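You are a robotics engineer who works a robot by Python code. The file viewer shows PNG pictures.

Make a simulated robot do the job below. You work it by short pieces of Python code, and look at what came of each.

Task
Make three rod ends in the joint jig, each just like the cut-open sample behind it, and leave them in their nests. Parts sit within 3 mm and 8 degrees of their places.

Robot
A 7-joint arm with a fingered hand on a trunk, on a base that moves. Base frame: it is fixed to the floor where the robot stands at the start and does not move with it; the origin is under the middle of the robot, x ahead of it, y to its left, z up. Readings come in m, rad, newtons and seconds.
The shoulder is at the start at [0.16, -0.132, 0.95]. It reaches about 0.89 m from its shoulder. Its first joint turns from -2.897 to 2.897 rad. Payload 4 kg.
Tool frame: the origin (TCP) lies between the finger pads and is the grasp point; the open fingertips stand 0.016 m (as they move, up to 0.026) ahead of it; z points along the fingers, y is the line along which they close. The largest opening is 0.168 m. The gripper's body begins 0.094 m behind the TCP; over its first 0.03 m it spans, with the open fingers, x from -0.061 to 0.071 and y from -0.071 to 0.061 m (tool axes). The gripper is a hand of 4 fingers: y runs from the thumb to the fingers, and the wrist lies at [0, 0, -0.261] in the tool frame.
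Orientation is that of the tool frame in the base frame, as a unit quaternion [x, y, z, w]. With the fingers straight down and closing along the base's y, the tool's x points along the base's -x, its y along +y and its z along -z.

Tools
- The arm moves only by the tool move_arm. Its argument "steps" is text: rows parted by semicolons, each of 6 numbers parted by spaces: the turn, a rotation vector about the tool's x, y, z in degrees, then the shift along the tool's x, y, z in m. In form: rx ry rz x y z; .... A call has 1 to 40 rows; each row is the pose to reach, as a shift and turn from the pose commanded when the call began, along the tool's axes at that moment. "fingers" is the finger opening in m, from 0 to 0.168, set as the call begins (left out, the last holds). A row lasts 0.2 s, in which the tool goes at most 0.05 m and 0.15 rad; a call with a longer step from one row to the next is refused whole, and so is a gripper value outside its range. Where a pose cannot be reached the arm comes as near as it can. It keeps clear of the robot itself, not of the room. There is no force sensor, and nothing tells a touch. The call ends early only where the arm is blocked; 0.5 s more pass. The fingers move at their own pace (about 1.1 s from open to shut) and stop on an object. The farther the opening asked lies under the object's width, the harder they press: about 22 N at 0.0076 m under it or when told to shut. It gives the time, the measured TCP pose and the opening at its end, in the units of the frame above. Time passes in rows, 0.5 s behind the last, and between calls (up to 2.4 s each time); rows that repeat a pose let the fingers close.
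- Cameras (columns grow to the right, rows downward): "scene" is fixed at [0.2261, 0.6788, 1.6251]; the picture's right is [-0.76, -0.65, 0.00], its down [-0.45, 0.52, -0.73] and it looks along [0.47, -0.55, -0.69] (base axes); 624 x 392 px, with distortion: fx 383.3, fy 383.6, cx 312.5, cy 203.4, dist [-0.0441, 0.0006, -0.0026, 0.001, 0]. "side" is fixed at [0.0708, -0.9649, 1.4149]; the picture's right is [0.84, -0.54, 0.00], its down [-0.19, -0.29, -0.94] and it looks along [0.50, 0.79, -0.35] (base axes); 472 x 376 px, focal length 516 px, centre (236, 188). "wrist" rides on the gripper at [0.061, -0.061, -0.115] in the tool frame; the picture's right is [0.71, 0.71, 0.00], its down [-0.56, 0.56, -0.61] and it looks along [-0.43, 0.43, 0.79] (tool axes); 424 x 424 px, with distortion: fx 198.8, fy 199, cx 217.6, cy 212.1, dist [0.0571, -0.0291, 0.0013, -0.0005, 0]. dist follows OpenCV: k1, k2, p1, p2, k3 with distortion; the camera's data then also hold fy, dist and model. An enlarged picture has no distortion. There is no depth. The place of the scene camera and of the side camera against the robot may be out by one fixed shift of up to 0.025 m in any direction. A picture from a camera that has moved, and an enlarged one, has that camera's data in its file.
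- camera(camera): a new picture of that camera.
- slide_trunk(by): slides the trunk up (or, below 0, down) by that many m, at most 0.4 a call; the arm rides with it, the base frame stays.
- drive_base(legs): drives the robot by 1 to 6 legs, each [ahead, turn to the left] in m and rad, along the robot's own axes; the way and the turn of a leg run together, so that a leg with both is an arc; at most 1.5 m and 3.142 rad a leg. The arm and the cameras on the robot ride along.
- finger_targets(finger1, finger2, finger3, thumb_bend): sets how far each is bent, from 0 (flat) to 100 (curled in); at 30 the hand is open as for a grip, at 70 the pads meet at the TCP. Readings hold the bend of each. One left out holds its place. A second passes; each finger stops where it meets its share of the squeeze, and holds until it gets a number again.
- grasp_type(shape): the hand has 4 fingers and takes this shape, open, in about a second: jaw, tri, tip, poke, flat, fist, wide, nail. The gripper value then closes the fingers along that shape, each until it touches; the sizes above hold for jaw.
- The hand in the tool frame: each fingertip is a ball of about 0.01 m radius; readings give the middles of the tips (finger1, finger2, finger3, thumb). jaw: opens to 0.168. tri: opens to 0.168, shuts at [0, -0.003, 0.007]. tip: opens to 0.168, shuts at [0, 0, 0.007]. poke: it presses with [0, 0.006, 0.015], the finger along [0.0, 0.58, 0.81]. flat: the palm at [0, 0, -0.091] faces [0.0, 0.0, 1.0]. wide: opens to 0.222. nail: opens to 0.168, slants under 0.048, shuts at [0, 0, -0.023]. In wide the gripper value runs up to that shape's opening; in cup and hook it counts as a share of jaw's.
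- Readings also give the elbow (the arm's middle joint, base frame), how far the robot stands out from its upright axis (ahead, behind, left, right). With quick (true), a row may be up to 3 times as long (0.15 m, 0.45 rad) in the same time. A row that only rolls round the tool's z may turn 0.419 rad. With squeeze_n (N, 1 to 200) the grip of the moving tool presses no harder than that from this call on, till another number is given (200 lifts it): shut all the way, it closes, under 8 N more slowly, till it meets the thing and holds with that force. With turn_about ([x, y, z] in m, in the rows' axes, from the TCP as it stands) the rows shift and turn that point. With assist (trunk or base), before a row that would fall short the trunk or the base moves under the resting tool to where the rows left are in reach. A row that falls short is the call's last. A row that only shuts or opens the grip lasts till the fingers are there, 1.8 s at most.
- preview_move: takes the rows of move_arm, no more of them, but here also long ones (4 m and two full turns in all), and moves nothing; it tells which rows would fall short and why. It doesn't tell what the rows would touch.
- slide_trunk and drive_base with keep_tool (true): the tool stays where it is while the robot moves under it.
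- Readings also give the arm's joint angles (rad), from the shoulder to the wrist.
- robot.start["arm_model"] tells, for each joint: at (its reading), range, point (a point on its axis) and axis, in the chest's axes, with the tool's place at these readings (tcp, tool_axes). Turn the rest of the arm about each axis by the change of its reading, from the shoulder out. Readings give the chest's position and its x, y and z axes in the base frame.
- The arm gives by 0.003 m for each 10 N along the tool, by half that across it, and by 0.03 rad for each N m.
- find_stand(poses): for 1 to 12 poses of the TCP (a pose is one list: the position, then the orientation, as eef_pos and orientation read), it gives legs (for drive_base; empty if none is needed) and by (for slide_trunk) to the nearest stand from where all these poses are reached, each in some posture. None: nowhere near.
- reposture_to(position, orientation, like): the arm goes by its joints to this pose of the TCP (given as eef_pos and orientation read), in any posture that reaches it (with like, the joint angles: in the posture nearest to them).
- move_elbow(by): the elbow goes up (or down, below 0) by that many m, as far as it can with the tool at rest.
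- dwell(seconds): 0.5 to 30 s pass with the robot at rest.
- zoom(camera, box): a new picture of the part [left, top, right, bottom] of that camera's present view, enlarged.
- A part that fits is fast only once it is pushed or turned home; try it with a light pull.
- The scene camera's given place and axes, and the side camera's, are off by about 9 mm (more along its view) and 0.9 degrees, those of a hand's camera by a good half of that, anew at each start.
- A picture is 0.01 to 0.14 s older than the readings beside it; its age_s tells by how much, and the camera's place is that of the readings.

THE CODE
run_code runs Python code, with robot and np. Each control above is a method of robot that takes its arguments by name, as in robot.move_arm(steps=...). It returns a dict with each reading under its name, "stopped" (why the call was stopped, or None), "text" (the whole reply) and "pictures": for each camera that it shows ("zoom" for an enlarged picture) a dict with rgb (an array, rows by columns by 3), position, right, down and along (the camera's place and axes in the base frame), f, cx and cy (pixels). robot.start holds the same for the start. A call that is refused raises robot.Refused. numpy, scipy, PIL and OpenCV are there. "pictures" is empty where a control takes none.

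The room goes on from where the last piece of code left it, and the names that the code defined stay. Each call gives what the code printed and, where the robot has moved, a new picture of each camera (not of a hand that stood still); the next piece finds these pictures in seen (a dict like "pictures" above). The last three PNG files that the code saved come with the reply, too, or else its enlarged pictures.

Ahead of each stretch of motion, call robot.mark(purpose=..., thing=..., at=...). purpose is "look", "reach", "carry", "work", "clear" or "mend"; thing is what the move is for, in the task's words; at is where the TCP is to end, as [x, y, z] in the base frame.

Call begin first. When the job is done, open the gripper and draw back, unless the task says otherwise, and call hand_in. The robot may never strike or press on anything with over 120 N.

Request:
begin()

```text
The code runs in /workdir/runs/start0.
t: 0.0
eef_pos: [0.4341, -0.1402, 1.1208]
orientation: [0.0, 1.0, -0.001, 0.0]
grip_width: 0.1681
shape: jaw
bend: [30.0, 30.0, 30.0, 30.0]
fingertips: [[0.094, 0.0, 0.0066], [0.0, 0.0937, 0.0076], [-0.0927, -0.0004, 0.007], [0.0006, -0.0936, 0.0073]]
joint angles: [0.922, -0.895, -0.14, 1.529, -0.002, 1.752, -1.595]
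elbow: [0.1586, -0.1329, 1.2948]
trunk travel left (down, up): [-0.514, 0.076]
robot x, y, heading: [-0.0012, 0.0023, 0.005]
stands out: [0.54, 0.255, 0.267, 0.267]
chest position: [-0.0003, -0.0001, 1.0294]
chest axes: [[1.0, 0.0, 0.0], [0.0, 1.0, 0.0], [0.0, 0.0, 1.0]]
at 0 s; pictures: scene, wrist, side
```

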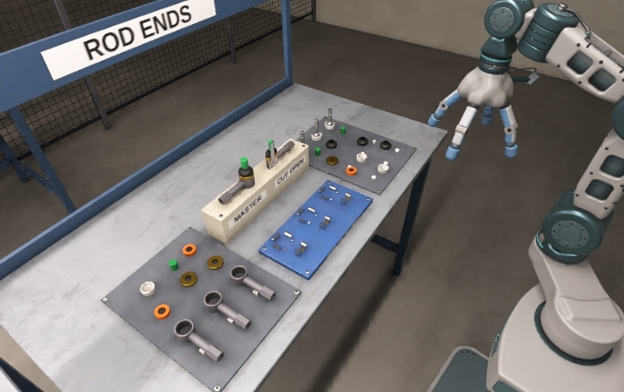

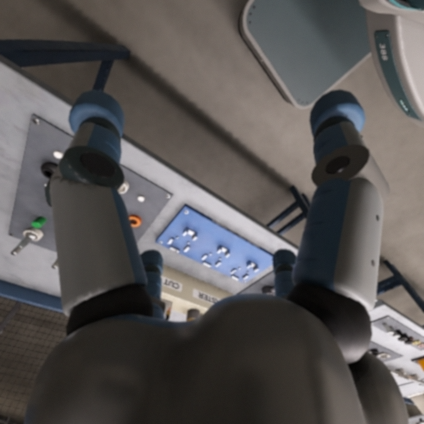

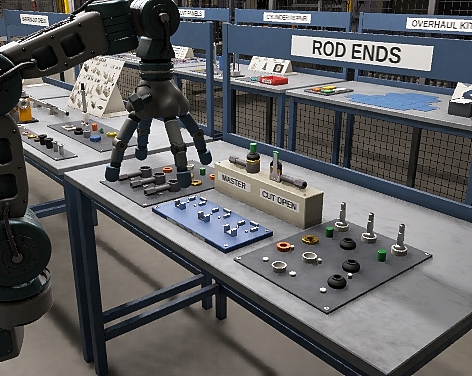

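```python
import numpy as np, cv2
from PIL import Image
print(robot.start.keys())
print(robot.start['arm_model'])
for k,v in robot.start['pictures'].items():
    print(k,{a:b for a,b in v.items() if a!='rgb'})
def zoom(cam,box,name):
    r=robot.zoom(camera=cam,box=box)
    p=r['pictures']['zoom']
    Image.fromarray(p['rgb']).save(name)
    print(name,p['rgb'].shape,{a:b for a,b in p.items() if a!='rgb'})
    return p
z1=zoom('scene',[210,125,320,225],'z1.png')
z2=zoom('side',[215,135,320,215],'z2.png')
z3=zoom('side',[240,190,440,320],'z3.png')
```

```text
dict_keys(['stopped', 'text', 't', 'eef_pos', 'orientation', 'grip_width', 'shape', 'bend', 'fingertips', 'joint angles', 'elbow', 'trunk travel left (down, up)', 'robot x, y, heading', 'stands out', 'chest position', 'chest axes', 'pictures', 'arm_model'])
{'at': [0.92171, -0.89588, -0.13928, 1.52856, -0.00105, 1.75249, -1.59558], 'range': [[-2.86234, 2.86234], [-2.35619, 2.35619], [-1.46608, 2.05949], [0.03491, 2.56563], [-1.46608, 1.46608], [-2.00713, 2.00713], [-3.00197, 3.00197]], 'point': [[0.06, 0.0, -0.1597], [0.1603, -0.1322, -0.0797], [0.1603, -0.1322, 0.0001], [0.1595, -0.1322, 0.2648], [0.361, -0.1374, 0.3384], [0.4346, -0.1392, 0.3519], [0.4346, -0.1392, 0.2819]], 'axis': [[0.0, 0.0, -1.0], [0.0, 0.0, -1.0], [0.0258, 0.9997, 0.0], [0.0258, 0.9997, 0.0], [0.1806, -0.0047, -0.9836], [0.0247, 0.9997, -0.0002], [0.0, -0.0002, -1.0]], 'slides': [False, False, False, False, False, False, False], 'tcp': [0.4346, -0.1393, 0.0911], 'tool_axes': [[-1.0, 0.0, 0.0], [0.0, 1.0, -0.0002], [0.0, -0.0002, -1.0]]}
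scene {'position': array([0.2261, 0.6788, 1.6251]), 'right': array([-0.7602, -0.6497,  0.    ]), 'down': array([-0.4463,  0.5222, -0.7267]), 'along': array([ 0.4721, -0.5524, -0.687 ]), 'f': 383.3, 'cx': 312.5, 'cy': 203.4, 'fy': 383.6, 'dist': array([-0.0441,  0.0006, -0.0026,  0.001 ,  0.    ]), 'model': 'radial', 'age_s': 0.107}
wrist {'position': array([ 0.3734, -0.2001,  1.2353]), 'right': array([-7.071e-01,  7.071e-01,  1.000e-04]), 'down': array([0.5581, 0.5582, 0.614 ]), 'along': array([ 0.4341,  0.4342, -0.7893]), 'f': 198.8, 'cx': 217.6, 'cy': 212.1, 'fy': 199.0, 'dist': array([ 0.0571, -0.0291,  0.0013, -0.0005,  0.    ]), 'model': 'radial', 'age_s': 0.094}
side {'position': array([ 0.0708, -0.9649,  1.4149]), 'right': array([ 0.8448, -0.535 ,  0.    ]), 'down': array([-0.1864, -0.2943, -0.9374]), 'along': array([ 0.5015,  0.7919, -0.3483]), 'f': 516.5, 'cx': 236.0, 'cy': 188.0, 'age_s': 0.116}
z1.png (388, 624, 3) {'position': array([0.2261, 0.6788, 1.6251]), 'right': array([-0.7602, -0.6497,  0.    ]), 'down': array([-0.4463,  0.5222, -0.7267]), 'along': array([ 0.4721, -0.5524, -0.687 ]), 'f': 1484.8, 'cx': 496.8, 'cy': 304.2, 'age_s': 0.107}
z2.png (376, 472, 3) {'position': array([ 0.0708, -0.9649,  1.4149]), 'right': array([ 0.8448, -0.535 ,  0.    ]), 'down': array([-0.1864, -0.2943, -0.9374]), 'along': array([ 0.5015,  0.7919, -0.3483]), 'f': 2321.9, 'cx': 94.4, 'cy': 246.4, 'age_s': 0.116}
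z3.png (376, 472, 3) {'position': array([ 0.0708, -0.9649,  1.4149]), 'right': array([ 0.8448, -0.535 ,  0.    ]), 'down': array([-0.1864, -0.2943, -0.9374]), 'along': array([ 0.5015,  0.7919, -0.3483]), 'f': 1219.0, 'cx': -9.4, 'cy': 29.9, 'age_s': 0.116}
at 0 s; pictures: z1.png, z2.png, z3.png
```

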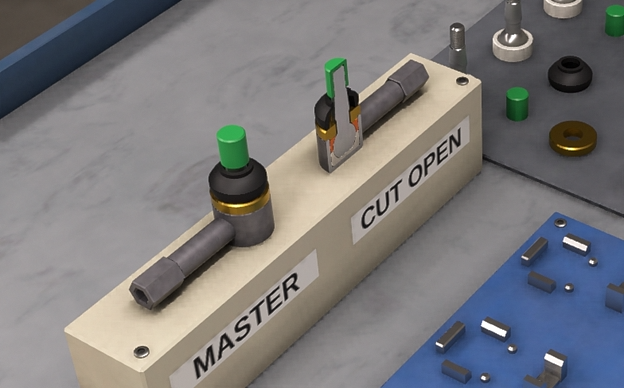

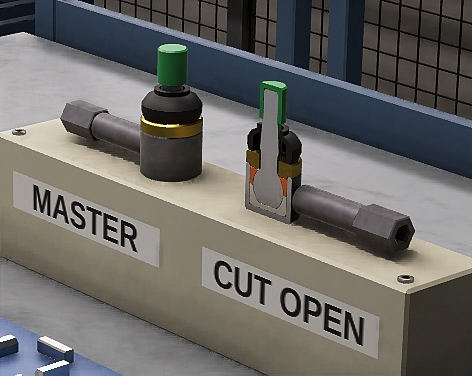

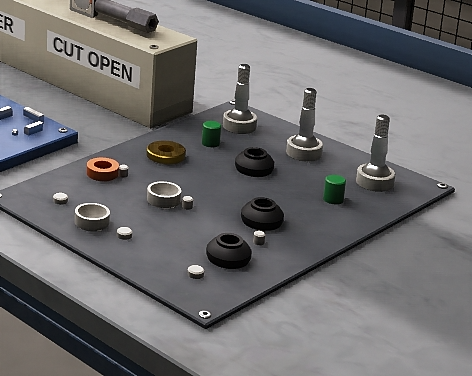

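```python
def zoom(cam,box,name,up=1):
    r=robot.zoom(camera=cam,box=box)
    p=r['pictures']['zoom']
    im=Image.fromarray(p['rgb'])
    if up!=1: im=im.resize((int(im.width*up),int(im.height*up)),Image.LANCZOS)
    im.save(name)
    print(name,p['rgb'].shape,{a:b for a,b in p.items() if a in('f','cx','cy')})
    return p
z1=zoom('side',[255,148,300,188],'z1.png',2)
z2=zoom('scene',[250,135,300,175],'z2.png',2)
z3=zoom('scene',[120,230,290,370],'z3.png',2)
```

```text
z1.png (376, 472, 3) {'f': 4855.3, 'cx': -154.1, 'cy': 376.0}
z2.png (388, 624, 3) {'f': 3711.9, 'cx': 675.4, 'cy': 662.7}
z3.png (388, 624, 3) {'f': 1031.1, 'cx': 607.6, 'cy': -71.7}
at 0 s; pictures: z1.png, z2.png, z3.png
```

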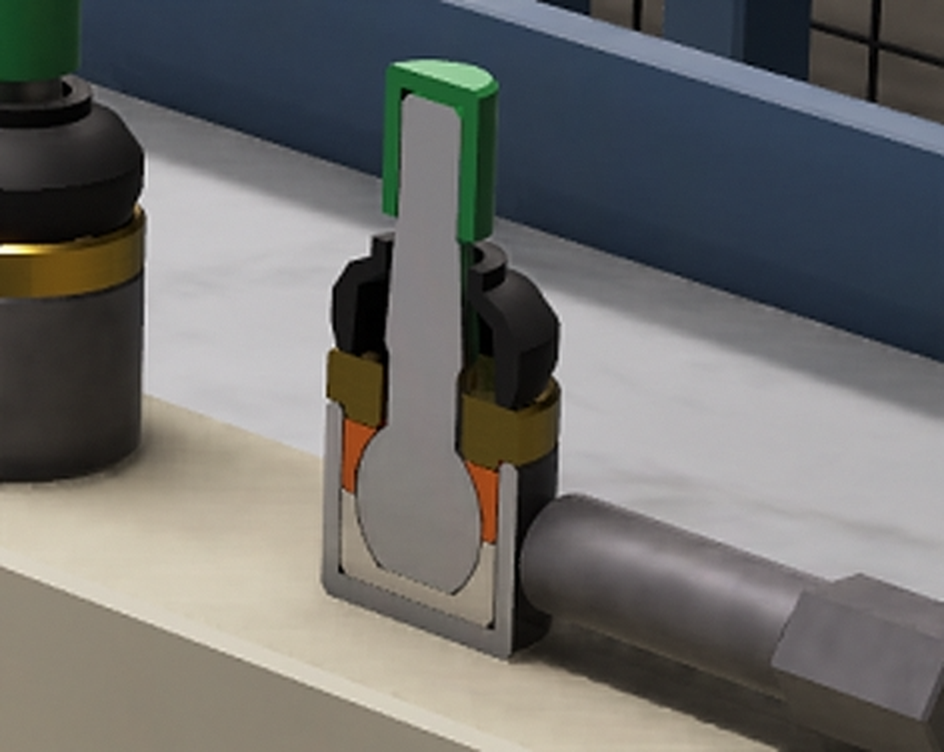

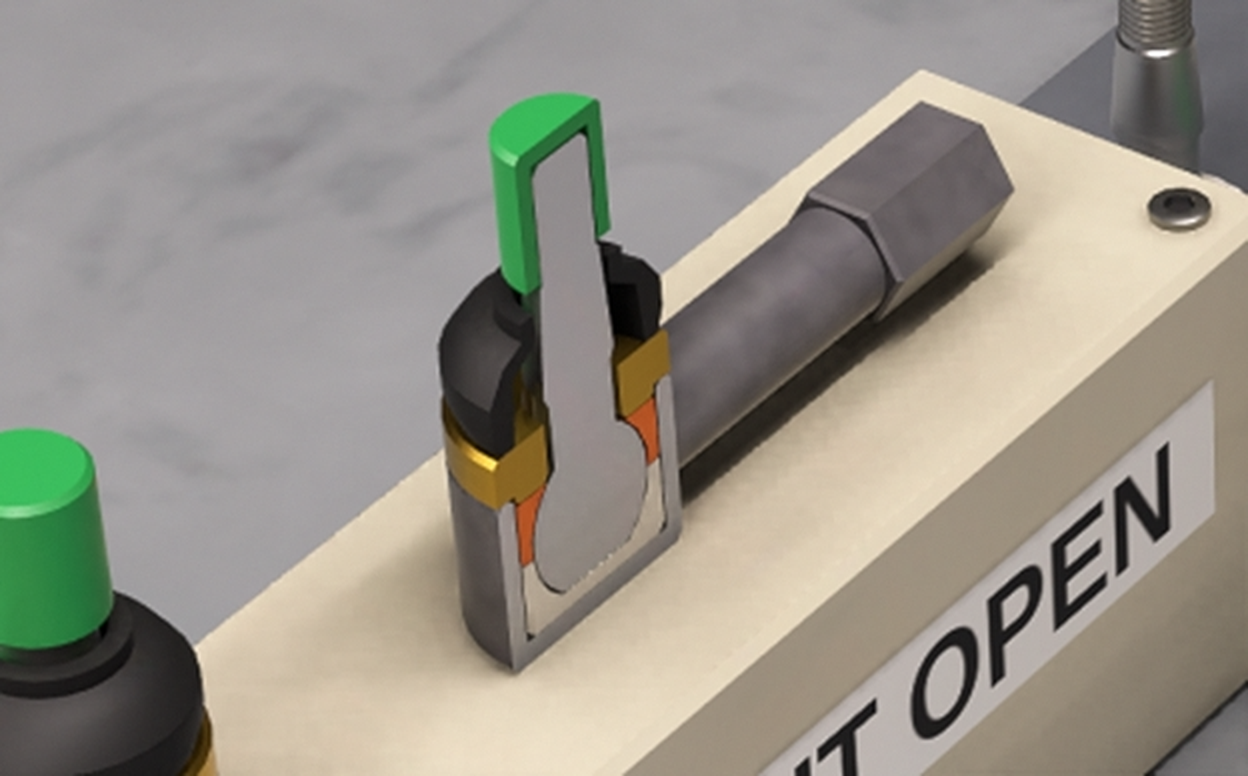

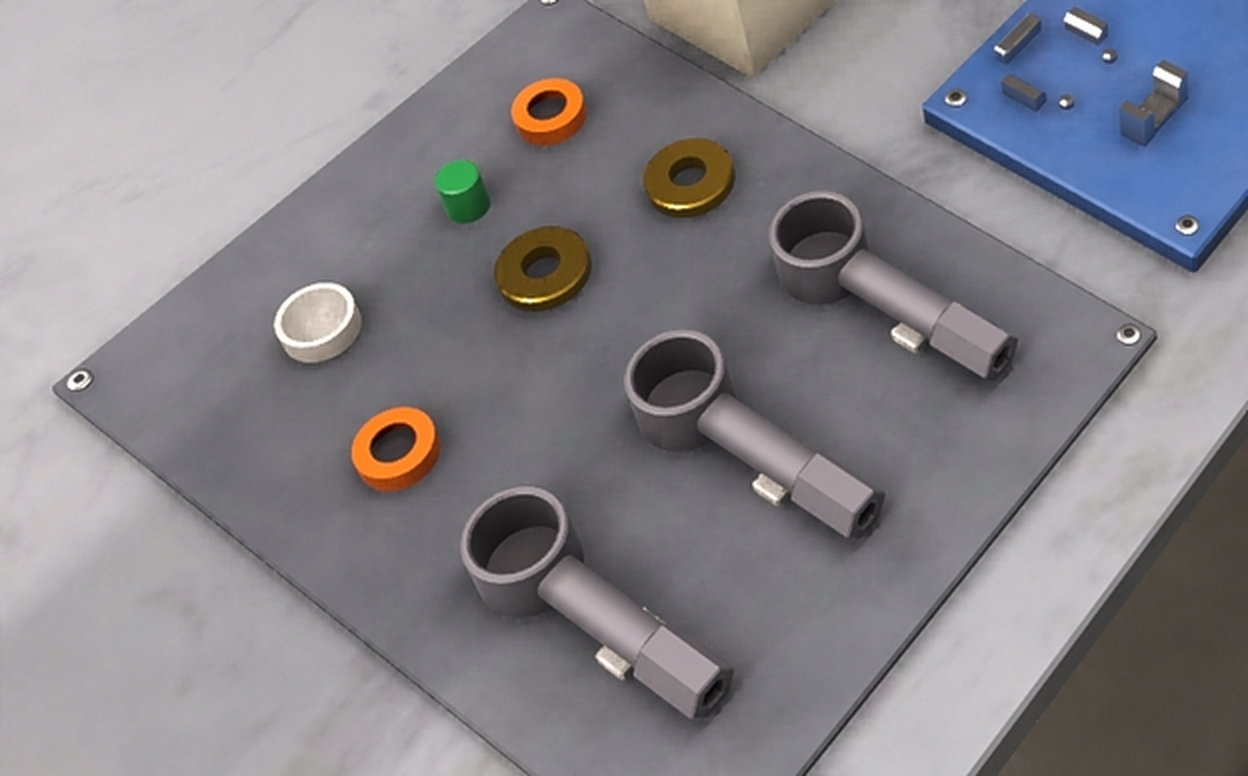

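```python
z1=zoom('scene',[250,175,380,280],'z1.png',2)
z2=zoom('scene',[290,100,420,200],'z2.png',2)
z3=zoom('side',[145,175,280,260],'z3.png',2.5)
```

```text
z1.png (388, 624, 3) {'f': 1413.5, 'cx': 302.7, 'cy': 104.7}
z2.png (388, 624, 3) {'f': 1483.5, 'cx': 146.7, 'cy': 401.1}
z3.png (376, 472, 3) {'f': 1805.9, 'cx': 318.2, 'cy': 84.9}
at 0 s; pictures: z1.png, z2.png, z3.png
```

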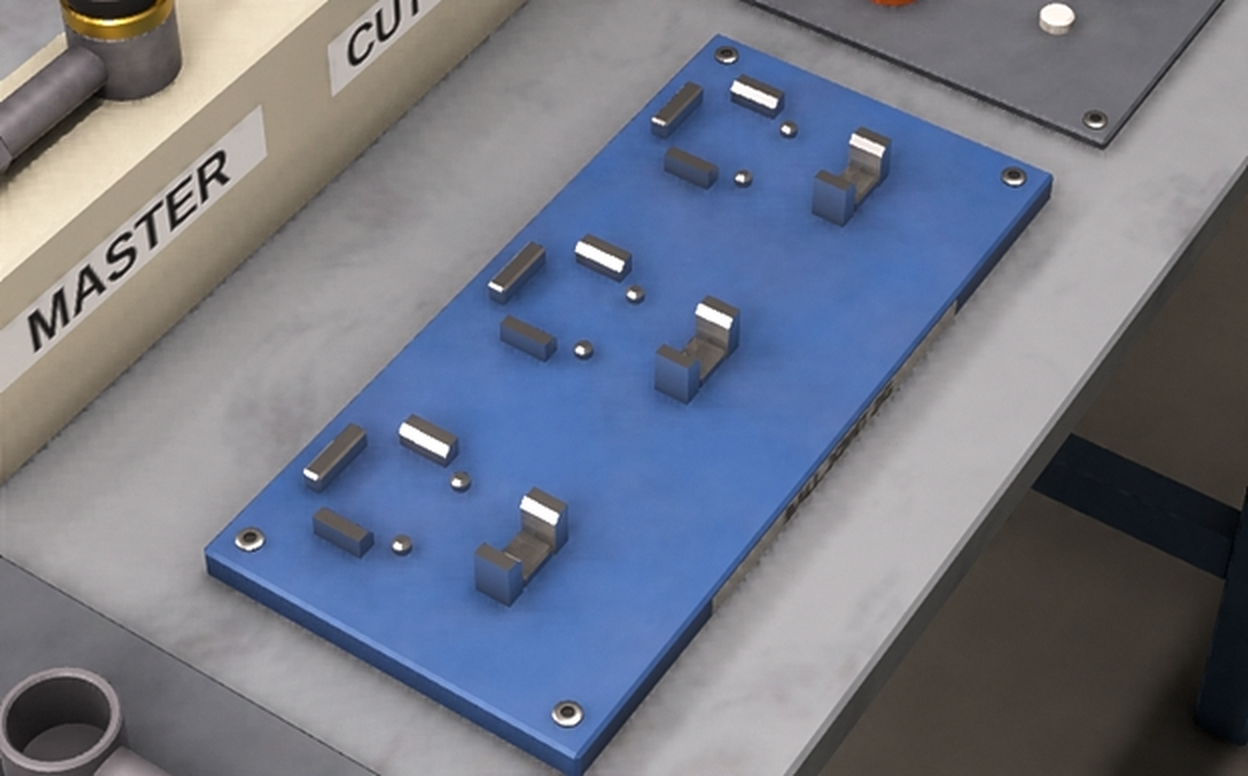

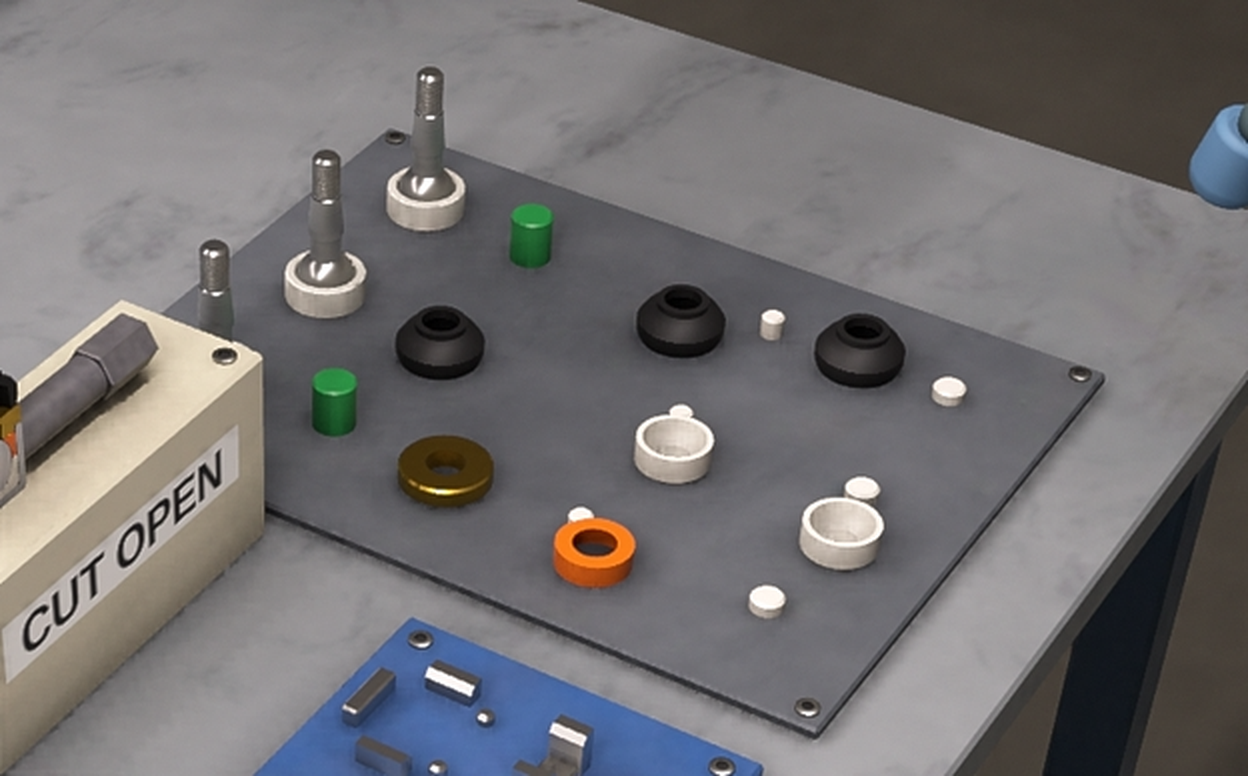

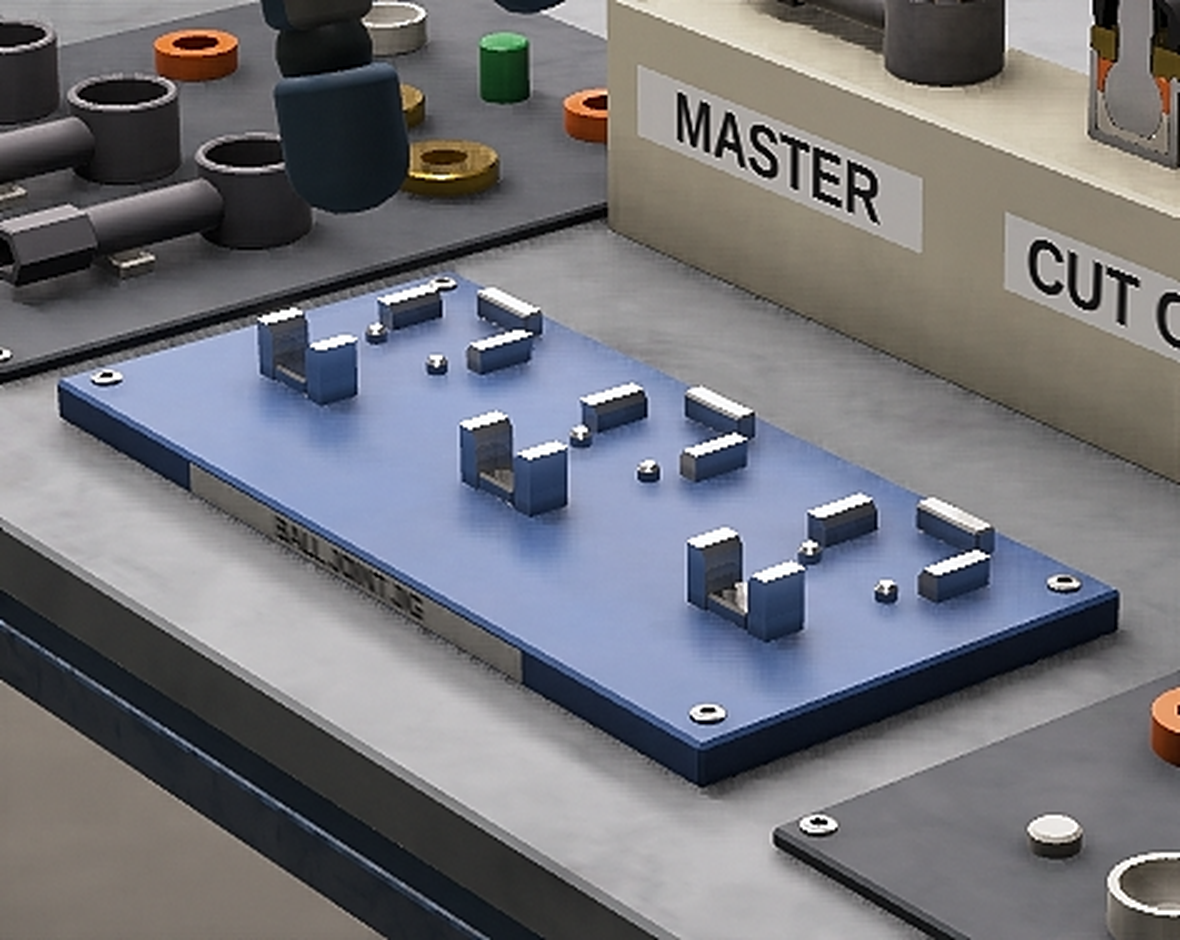

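```python
import pickle, time
from scipy.spatial.transform import Rotation as Rot
from scipy.optimize import least_squares
P0=robot.start['pictures']
def mosaic(cam,box,S=6):
    # undistorted mosaic with f = S*f0
    p0=P0[cam]; H,W=p0['rgb'].shape[:2]
    tw,th=W/S,H/S
    F=p0['f']*S
    x0,y0,x1,y1=box
    cx=(p0['cx']-x0)*S; cy=(p0['cy']-y0)*S
    out=np.zeros((int((y1-y0)*S),int((x1-x0)*S),3),np.float32); wt=np.zeros(out.shape[:2],np.float32)
    nx=int(np.ceil((x1-x0-tw)/(tw*0.85)))+1; ny=int(np.ceil((y1-y0-th)/(th*0.85)))+1
    for xa in np.linspace(x0,x1-tw,nx):
        for ya in np.linspace(y0,y1-th,ny):
            p=robot.zoom(camera=cam,box=[float(xa),float(ya),float(xa+tw),float(ya+th)])['pictures']['zoom']
            s=F/p['f']
            M=np.array([[s,0,cx-s*p['cx']],[0,s,cy-s*p['cy']]])
            im=cv2.warpAffine(p['rgb'].astype(np.float32),M,out.shape[1::-1],flags=cv2.INTER_CUBIC)
            m=np.zeros(p['rgb'].shape[:2],np.float32); m[3:-3,3:-3]=1
            m=cv2.warpAffine(m,M,out.shape[1::-1])
            out+=im*m[...,None]; wt+=m
    out=(out/np.maximum(wt,1e-6)[...,None]).clip(0,255).astype(np.uint8)
    return dict(rgb=out,f=F,cx=cx,cy=cy,position=p0['position'],right=p0['right'],down=p0['down'],along=p0['along'])
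t=time.time()
MS=mosaic('scene',[90,90,450,392])
MD=mosaic('side',[90,130,450,330])
print(time.time()-t, MS['rgb'].shape, MD['rgb'].shape)
Image.fromarray(MS['rgb']).save('MS.png'); Image.fromarray(MD['rgb']).save('MD.png')
pickle.dump((MS,MD),open('mos0.pkl','wb'))
```

```text
54.64532828330994 (1812, 2160, 3) (1200, 2160, 3)
at 0 s; pictures: none, as the robot has not moved
```

View /workdir/runs/start0/MS.png

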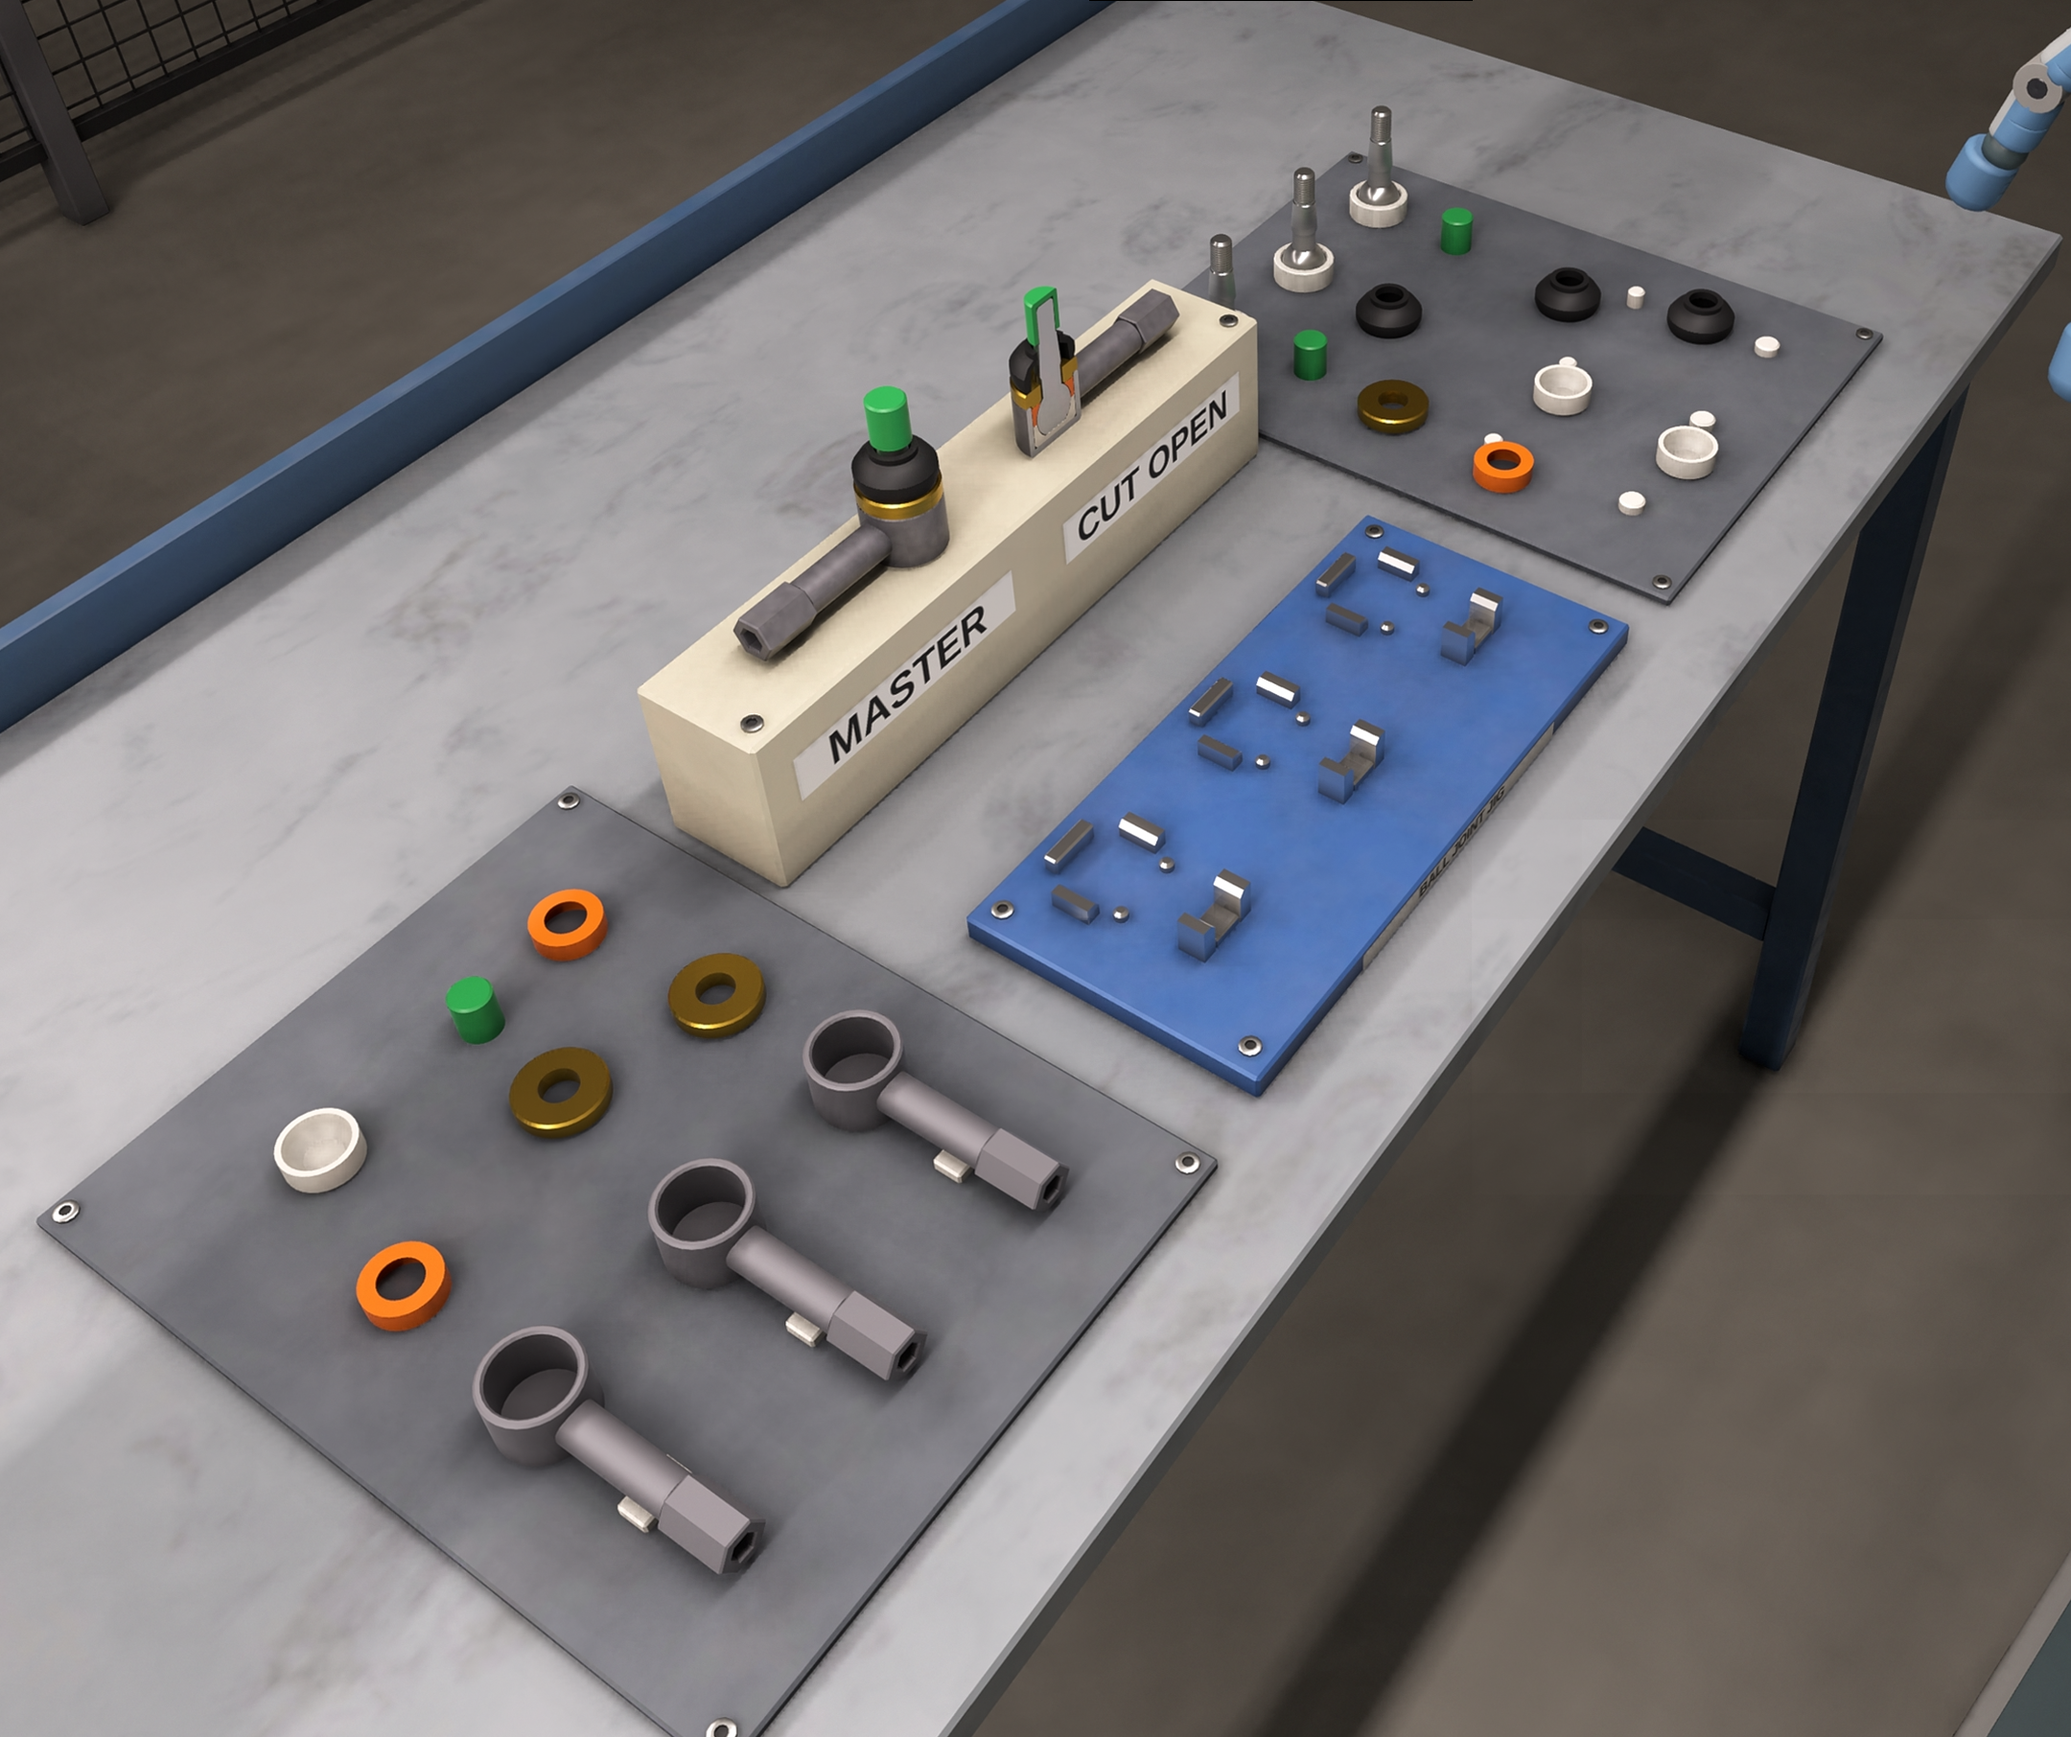

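View /workdir/runs/start0/MD.png

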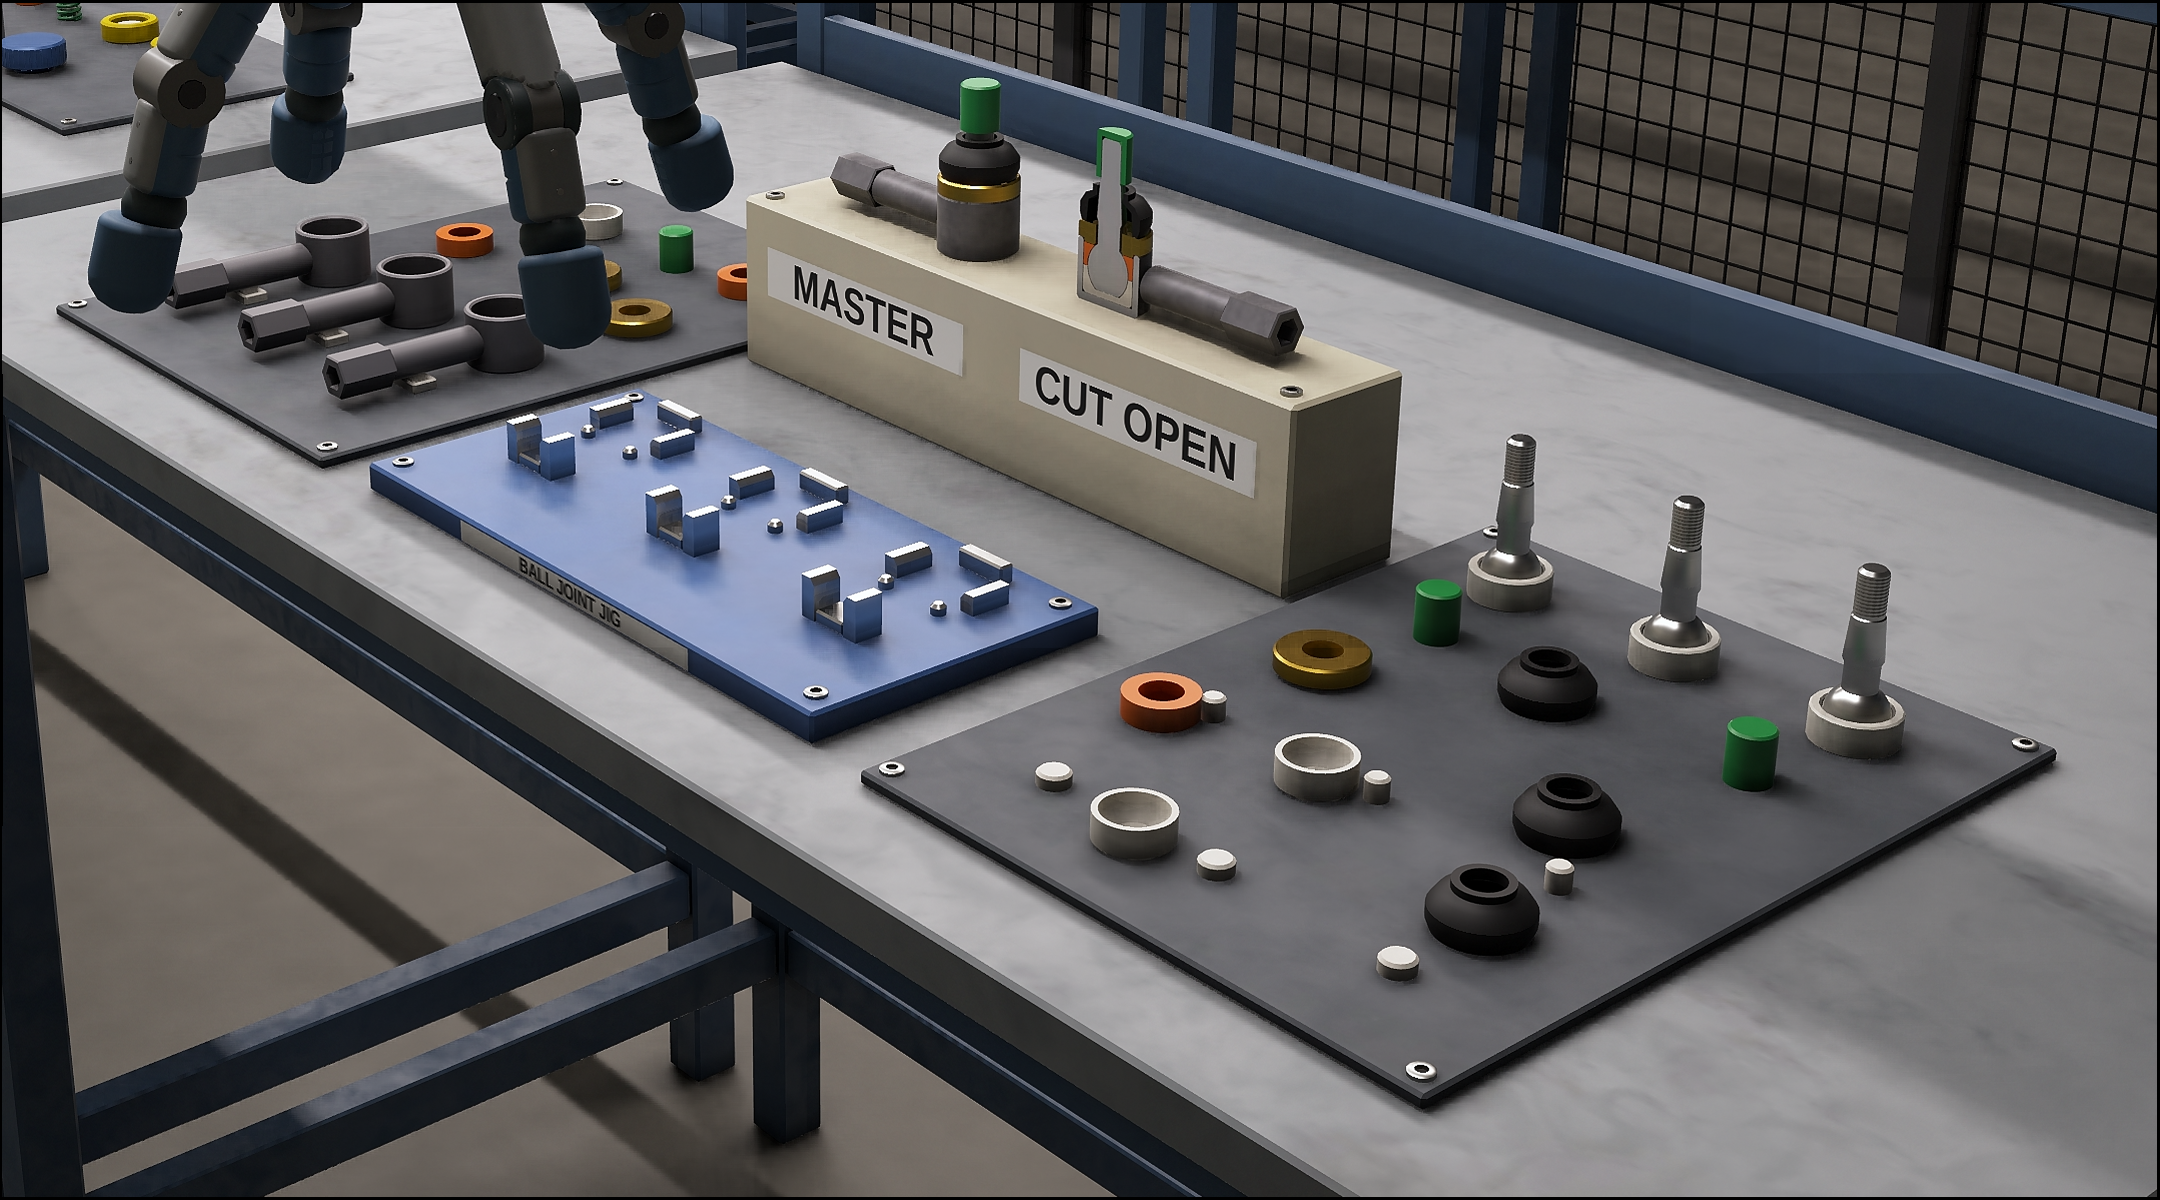

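```python
k=2160/2100
LM={ # scene(disp), side
'A_fl':((66,1228),(614,181)),'A_nr':((1204,1180),(326,446)),'A_nl':((731,1755),(77,303)),'A_fr':((576,812),None),
'J_fl':((1016,923),(634,397)),'J_nl':((1267,1061),(402,461)),'J_fr':((1393,539),(1060,602)),'J_nr':((1620,635),(816,691)),
'B_nl':((1685,590),(891,768)),'B_nr':((1890,338),(1421,1070)),'B_fr':((1374,160),(2025,744)),'B_fl':(None,(1492,531)),
'S_l':((762,734),(774,195)),'S_r':((1246,325),(1291,390)),
'p1a':((1136,926),(588,430)),'p1b':((1183,876),(630,451)),'p2a':((1280,771),(729,501)),'p2b':((1321,728),(775,524)),'p3a':((1406,635),(886,579)),'p3b':((1442,597),(938,607)),
'w1':((1655,507),(1054,771)),'w2':((1726,425),(1217,859)),'w3':((1792,348),(1398,957)),'t3':((1659,296),(1559,866)),'t2':((1590,367),(1377,777)),'t1':((1514,445),(1214,697)),
}
LM={n:[None if a is None else (np.array(a)+.5)*k-.5, None if b is None else np.array(b,float)] for n,(a,b) in LM.items()}
from PIL import ImageDraw
def sheet(img,pts,name,r=20,s=5,cols=7):
    n=len(pts); rows=(n+cols-1)//cols; w=2*r*s
    out=Image.new('RGB',(cols*w,rows*w))
    for i,(nm,p) in enumerate(pts.items()):
        M=np.array([[s,0,w/2-s*p[0]],[0,s,w/2-s*p[1]]],float)
        c=Image.fromarray(cv2.warpAffine(img,M,(w,w),flags=cv2.INTER_CUBIC))
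        d=ImageDraw.Draw(c); d.line([w/2-8,w/2,w/2+8,w/2],fill=(255,0,0)); d.line([w/2,w/2-8,w/2,w/2+8],fill=(255,0,0)); d.text((3,3),nm,fill=(255,255,0))
        out.paste(c,((i%cols)*w,(i//cols)*w))
    out.save(name)
sheet(MS['rgb'],{n:v[0] for n,v in LM.items() if v[0] is not None},'a.png')
sheet(MD['rgb'],{n:v[1] for n,v in LM.items() if v[1] is not None},'b.png')
def ray(c,uv):
    d=c['right']*(uv[0]-c['cx'])/c['f']+c['down']*(uv[1]-c['cy'])/c['f']+c['along']
    return np.array(c['position']),d/np.linalg.norm(d)
def tri(rays):
    A=np.zeros((3,3));b=np.zeros(3)
    for o,d in rays:
        M=np.eye(3)-np.outer(d,d);A+=M;b+=M@o
    x=np.linalg.solve(A,b)
    return x,[np.linalg.norm(np.cross(x-o,d)) for o,d in rays]
for n,(a,b) in LM.items():
    if a is not None and b is not None:
        x,e=tri([ray(MS,a),ray(MD,b)]);print(n,x.round(4),np.round(e,4))
```

```text
A_fl [0.897  0.6258 0.8637] [0.0067 0.0067]
A_nr [0.5797 0.3199 0.8628] [0.003 0.003]
A_nl [0.5489 0.5826 0.8618] [0.0039 0.0039]
J_fl [0.7246 0.2811 0.8714] [0.0042 0.0042]
J_nl [0.5944 0.2647 0.8713] [0.0031 0.0031]
J_fr [ 0.7598 -0.0243  0.874 ] [0.0042 0.0042]
J_nr [ 0.6305 -0.0415  0.8739] [0.0027 0.0027]
B_nl [ 0.6286 -0.0982  0.8665] [0.0026 0.0026]
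B_nr [ 0.6587 -0.3576  0.8693] [0.0027 0.0027]
B_fr [ 1.0054 -0.3115  0.869 ] [0.0063 0.0063]
S_l [0.8282 0.3199 0.9478] [0.0058 0.0058]
S_r [ 0.8692 -0.0355  0.9502] [0.0055 0.0055]
p1a [0.6829 0.2493 0.8735] [0.0038 0.0038]
p1b [0.6868 0.2151 0.8738] [0.0037 0.0037]
p2a [0.6959 0.139  0.8743] [0.0037 0.0037]
p2b [0.6995 0.1053 0.8746] [0.0036 0.0036]
p3a [0.7086 0.0295 0.8756] [0.0037 0.0037]
p3b [ 0.7124 -0.0044  0.8753] [0.0038 0.0038]
w1 [ 0.6746 -0.1387  0.8708] [0.003 0.003]
w2 [ 0.6845 -0.2229  0.8713] [0.0029 0.0029]
w3 [ 0.6939 -0.3071  0.8726] [0.0033 0.0033]
t3 [ 0.7776 -0.2955  0.8763] [0.0041 0.0041]
t2 [ 0.768  -0.2119  0.8758] [0.0042 0.0042]
t1 [ 0.7588 -0.1277  0.8748] [0.0041 0.0041]
at 0 s; pictures: a.png, b.png
```

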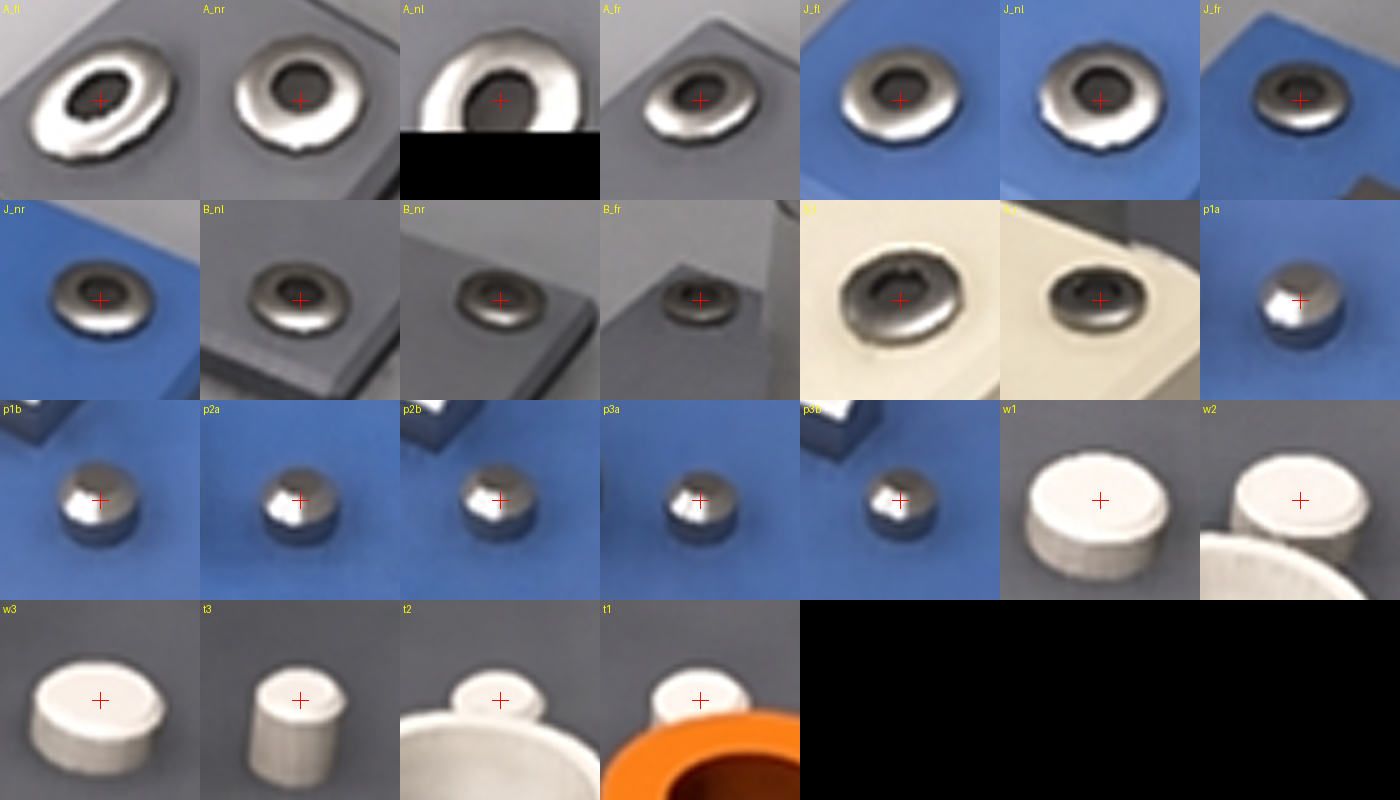

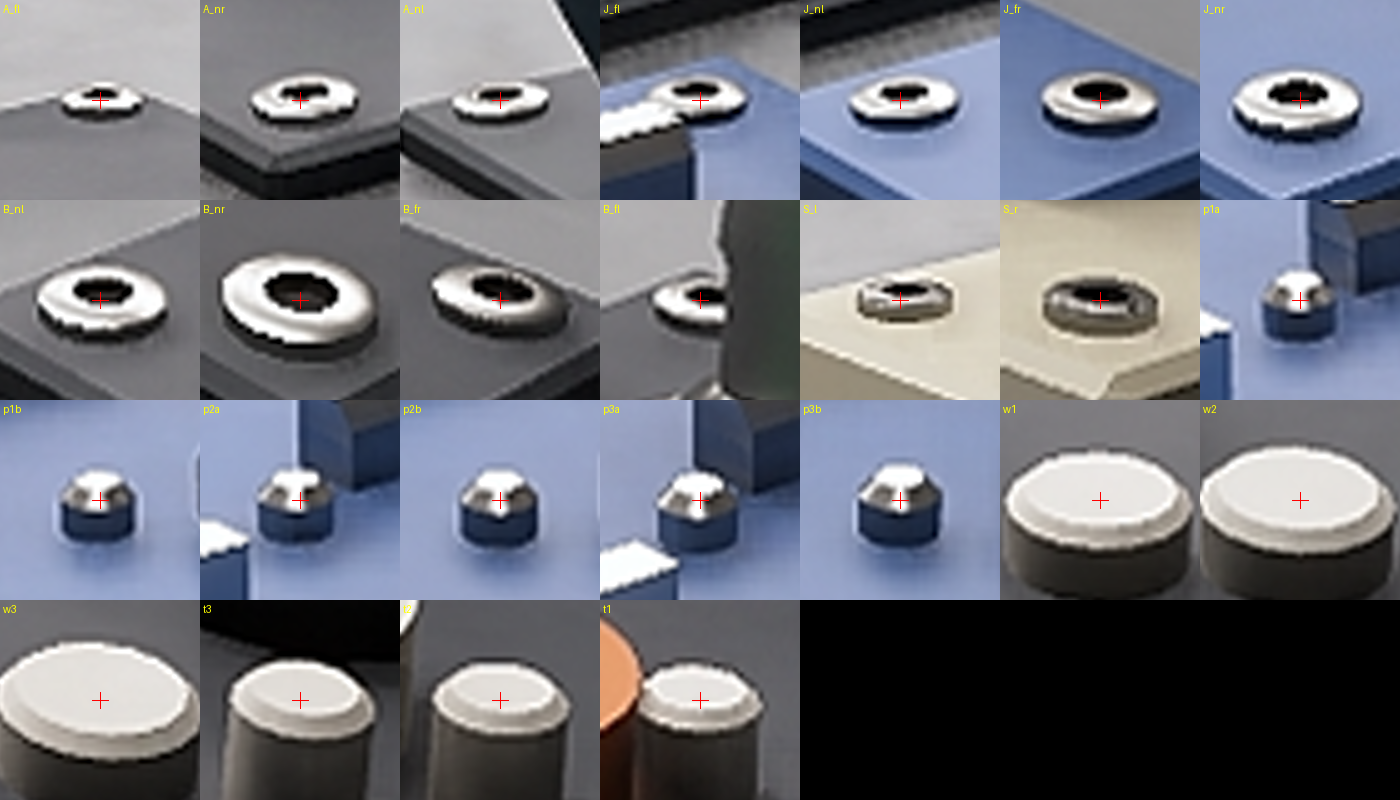

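```python
dS=dict(A_fl=(-.4,-1),A_nr=(.2,-2.6),A_nl=(0,.6),A_fr=(-.2,-1.8),J_fl=(0,-2.2),J_nl=(.2,-2.2),J_fr=(.4,-1.8),J_nr=(.6,-1.6),B_nl=(.2,-1.8),B_nr=(.4,-1.2),B_fr=(.2,-1),S_l=(-.2,-2.2),S_r=(-.6,-1.6),p1a=(.2,-2.8),p1b=(-.2,-2.8),p2a=(.2,-1.8),p2b=(0,-2.6),p3a=(.4,-1.6),p3b=(.4,-2.2),w1=(-.4,-1.2),w2=(.4,-1.4),w3=(-.2,-.8),t3=(0,-1.6),t2=(-.4,-.8),t1=(.2,-.8))
dD=dict(A_fl=(.2,-1),A_nr=(1,-1.8),A_nl=(0,-1.2),J_fl=(0,-1.8),J_nl=(.8,-1.4),J_fr=(0,-1.6),J_nr=(-.4,-1.4),B_nl=(.4,-1.8),B_nr=(.4,-1.6),B_fr=(.4,-2.4),B_fl=(1.2,-1.6),S_l=(.8,-2),S_r=(.2,-1.6),p1a=(-.2,-4.2),p1b=(-.4,-4),p2a=(-.6,-4),p2b=(0,-4),p3a=(0,-3.6),p3b=(.4,-5),w1=(-.2,-2),w2=(-.6,-2.2),w3=(-.4,-2),t3=(.6,-2.4),t2=(.4,-2.4),t1=(0,-2.4))
for n in LM:
    if LM[n][0] is not None: LM[n][0]=LM[n][0]+dS[n]
    if LM[n][1] is not None: LM[n][1]=LM[n][1]+dD[n]
MW=mosaic('wrist',[0,80,330,320],S=5)
Image.fromarray(MW['rgb']).save('MW.png')
FS=mosaic('scene',[415,50,545,170]); Image.fromarray(FS['rgb']).save('FS.png')
FD=mosaic('side',[90,60,230,200]); Image.fromarray(FD['rgb']).save('FD.png')
```

```text
at 0 s; pictures: MW.png, FS.png, FD.png
```

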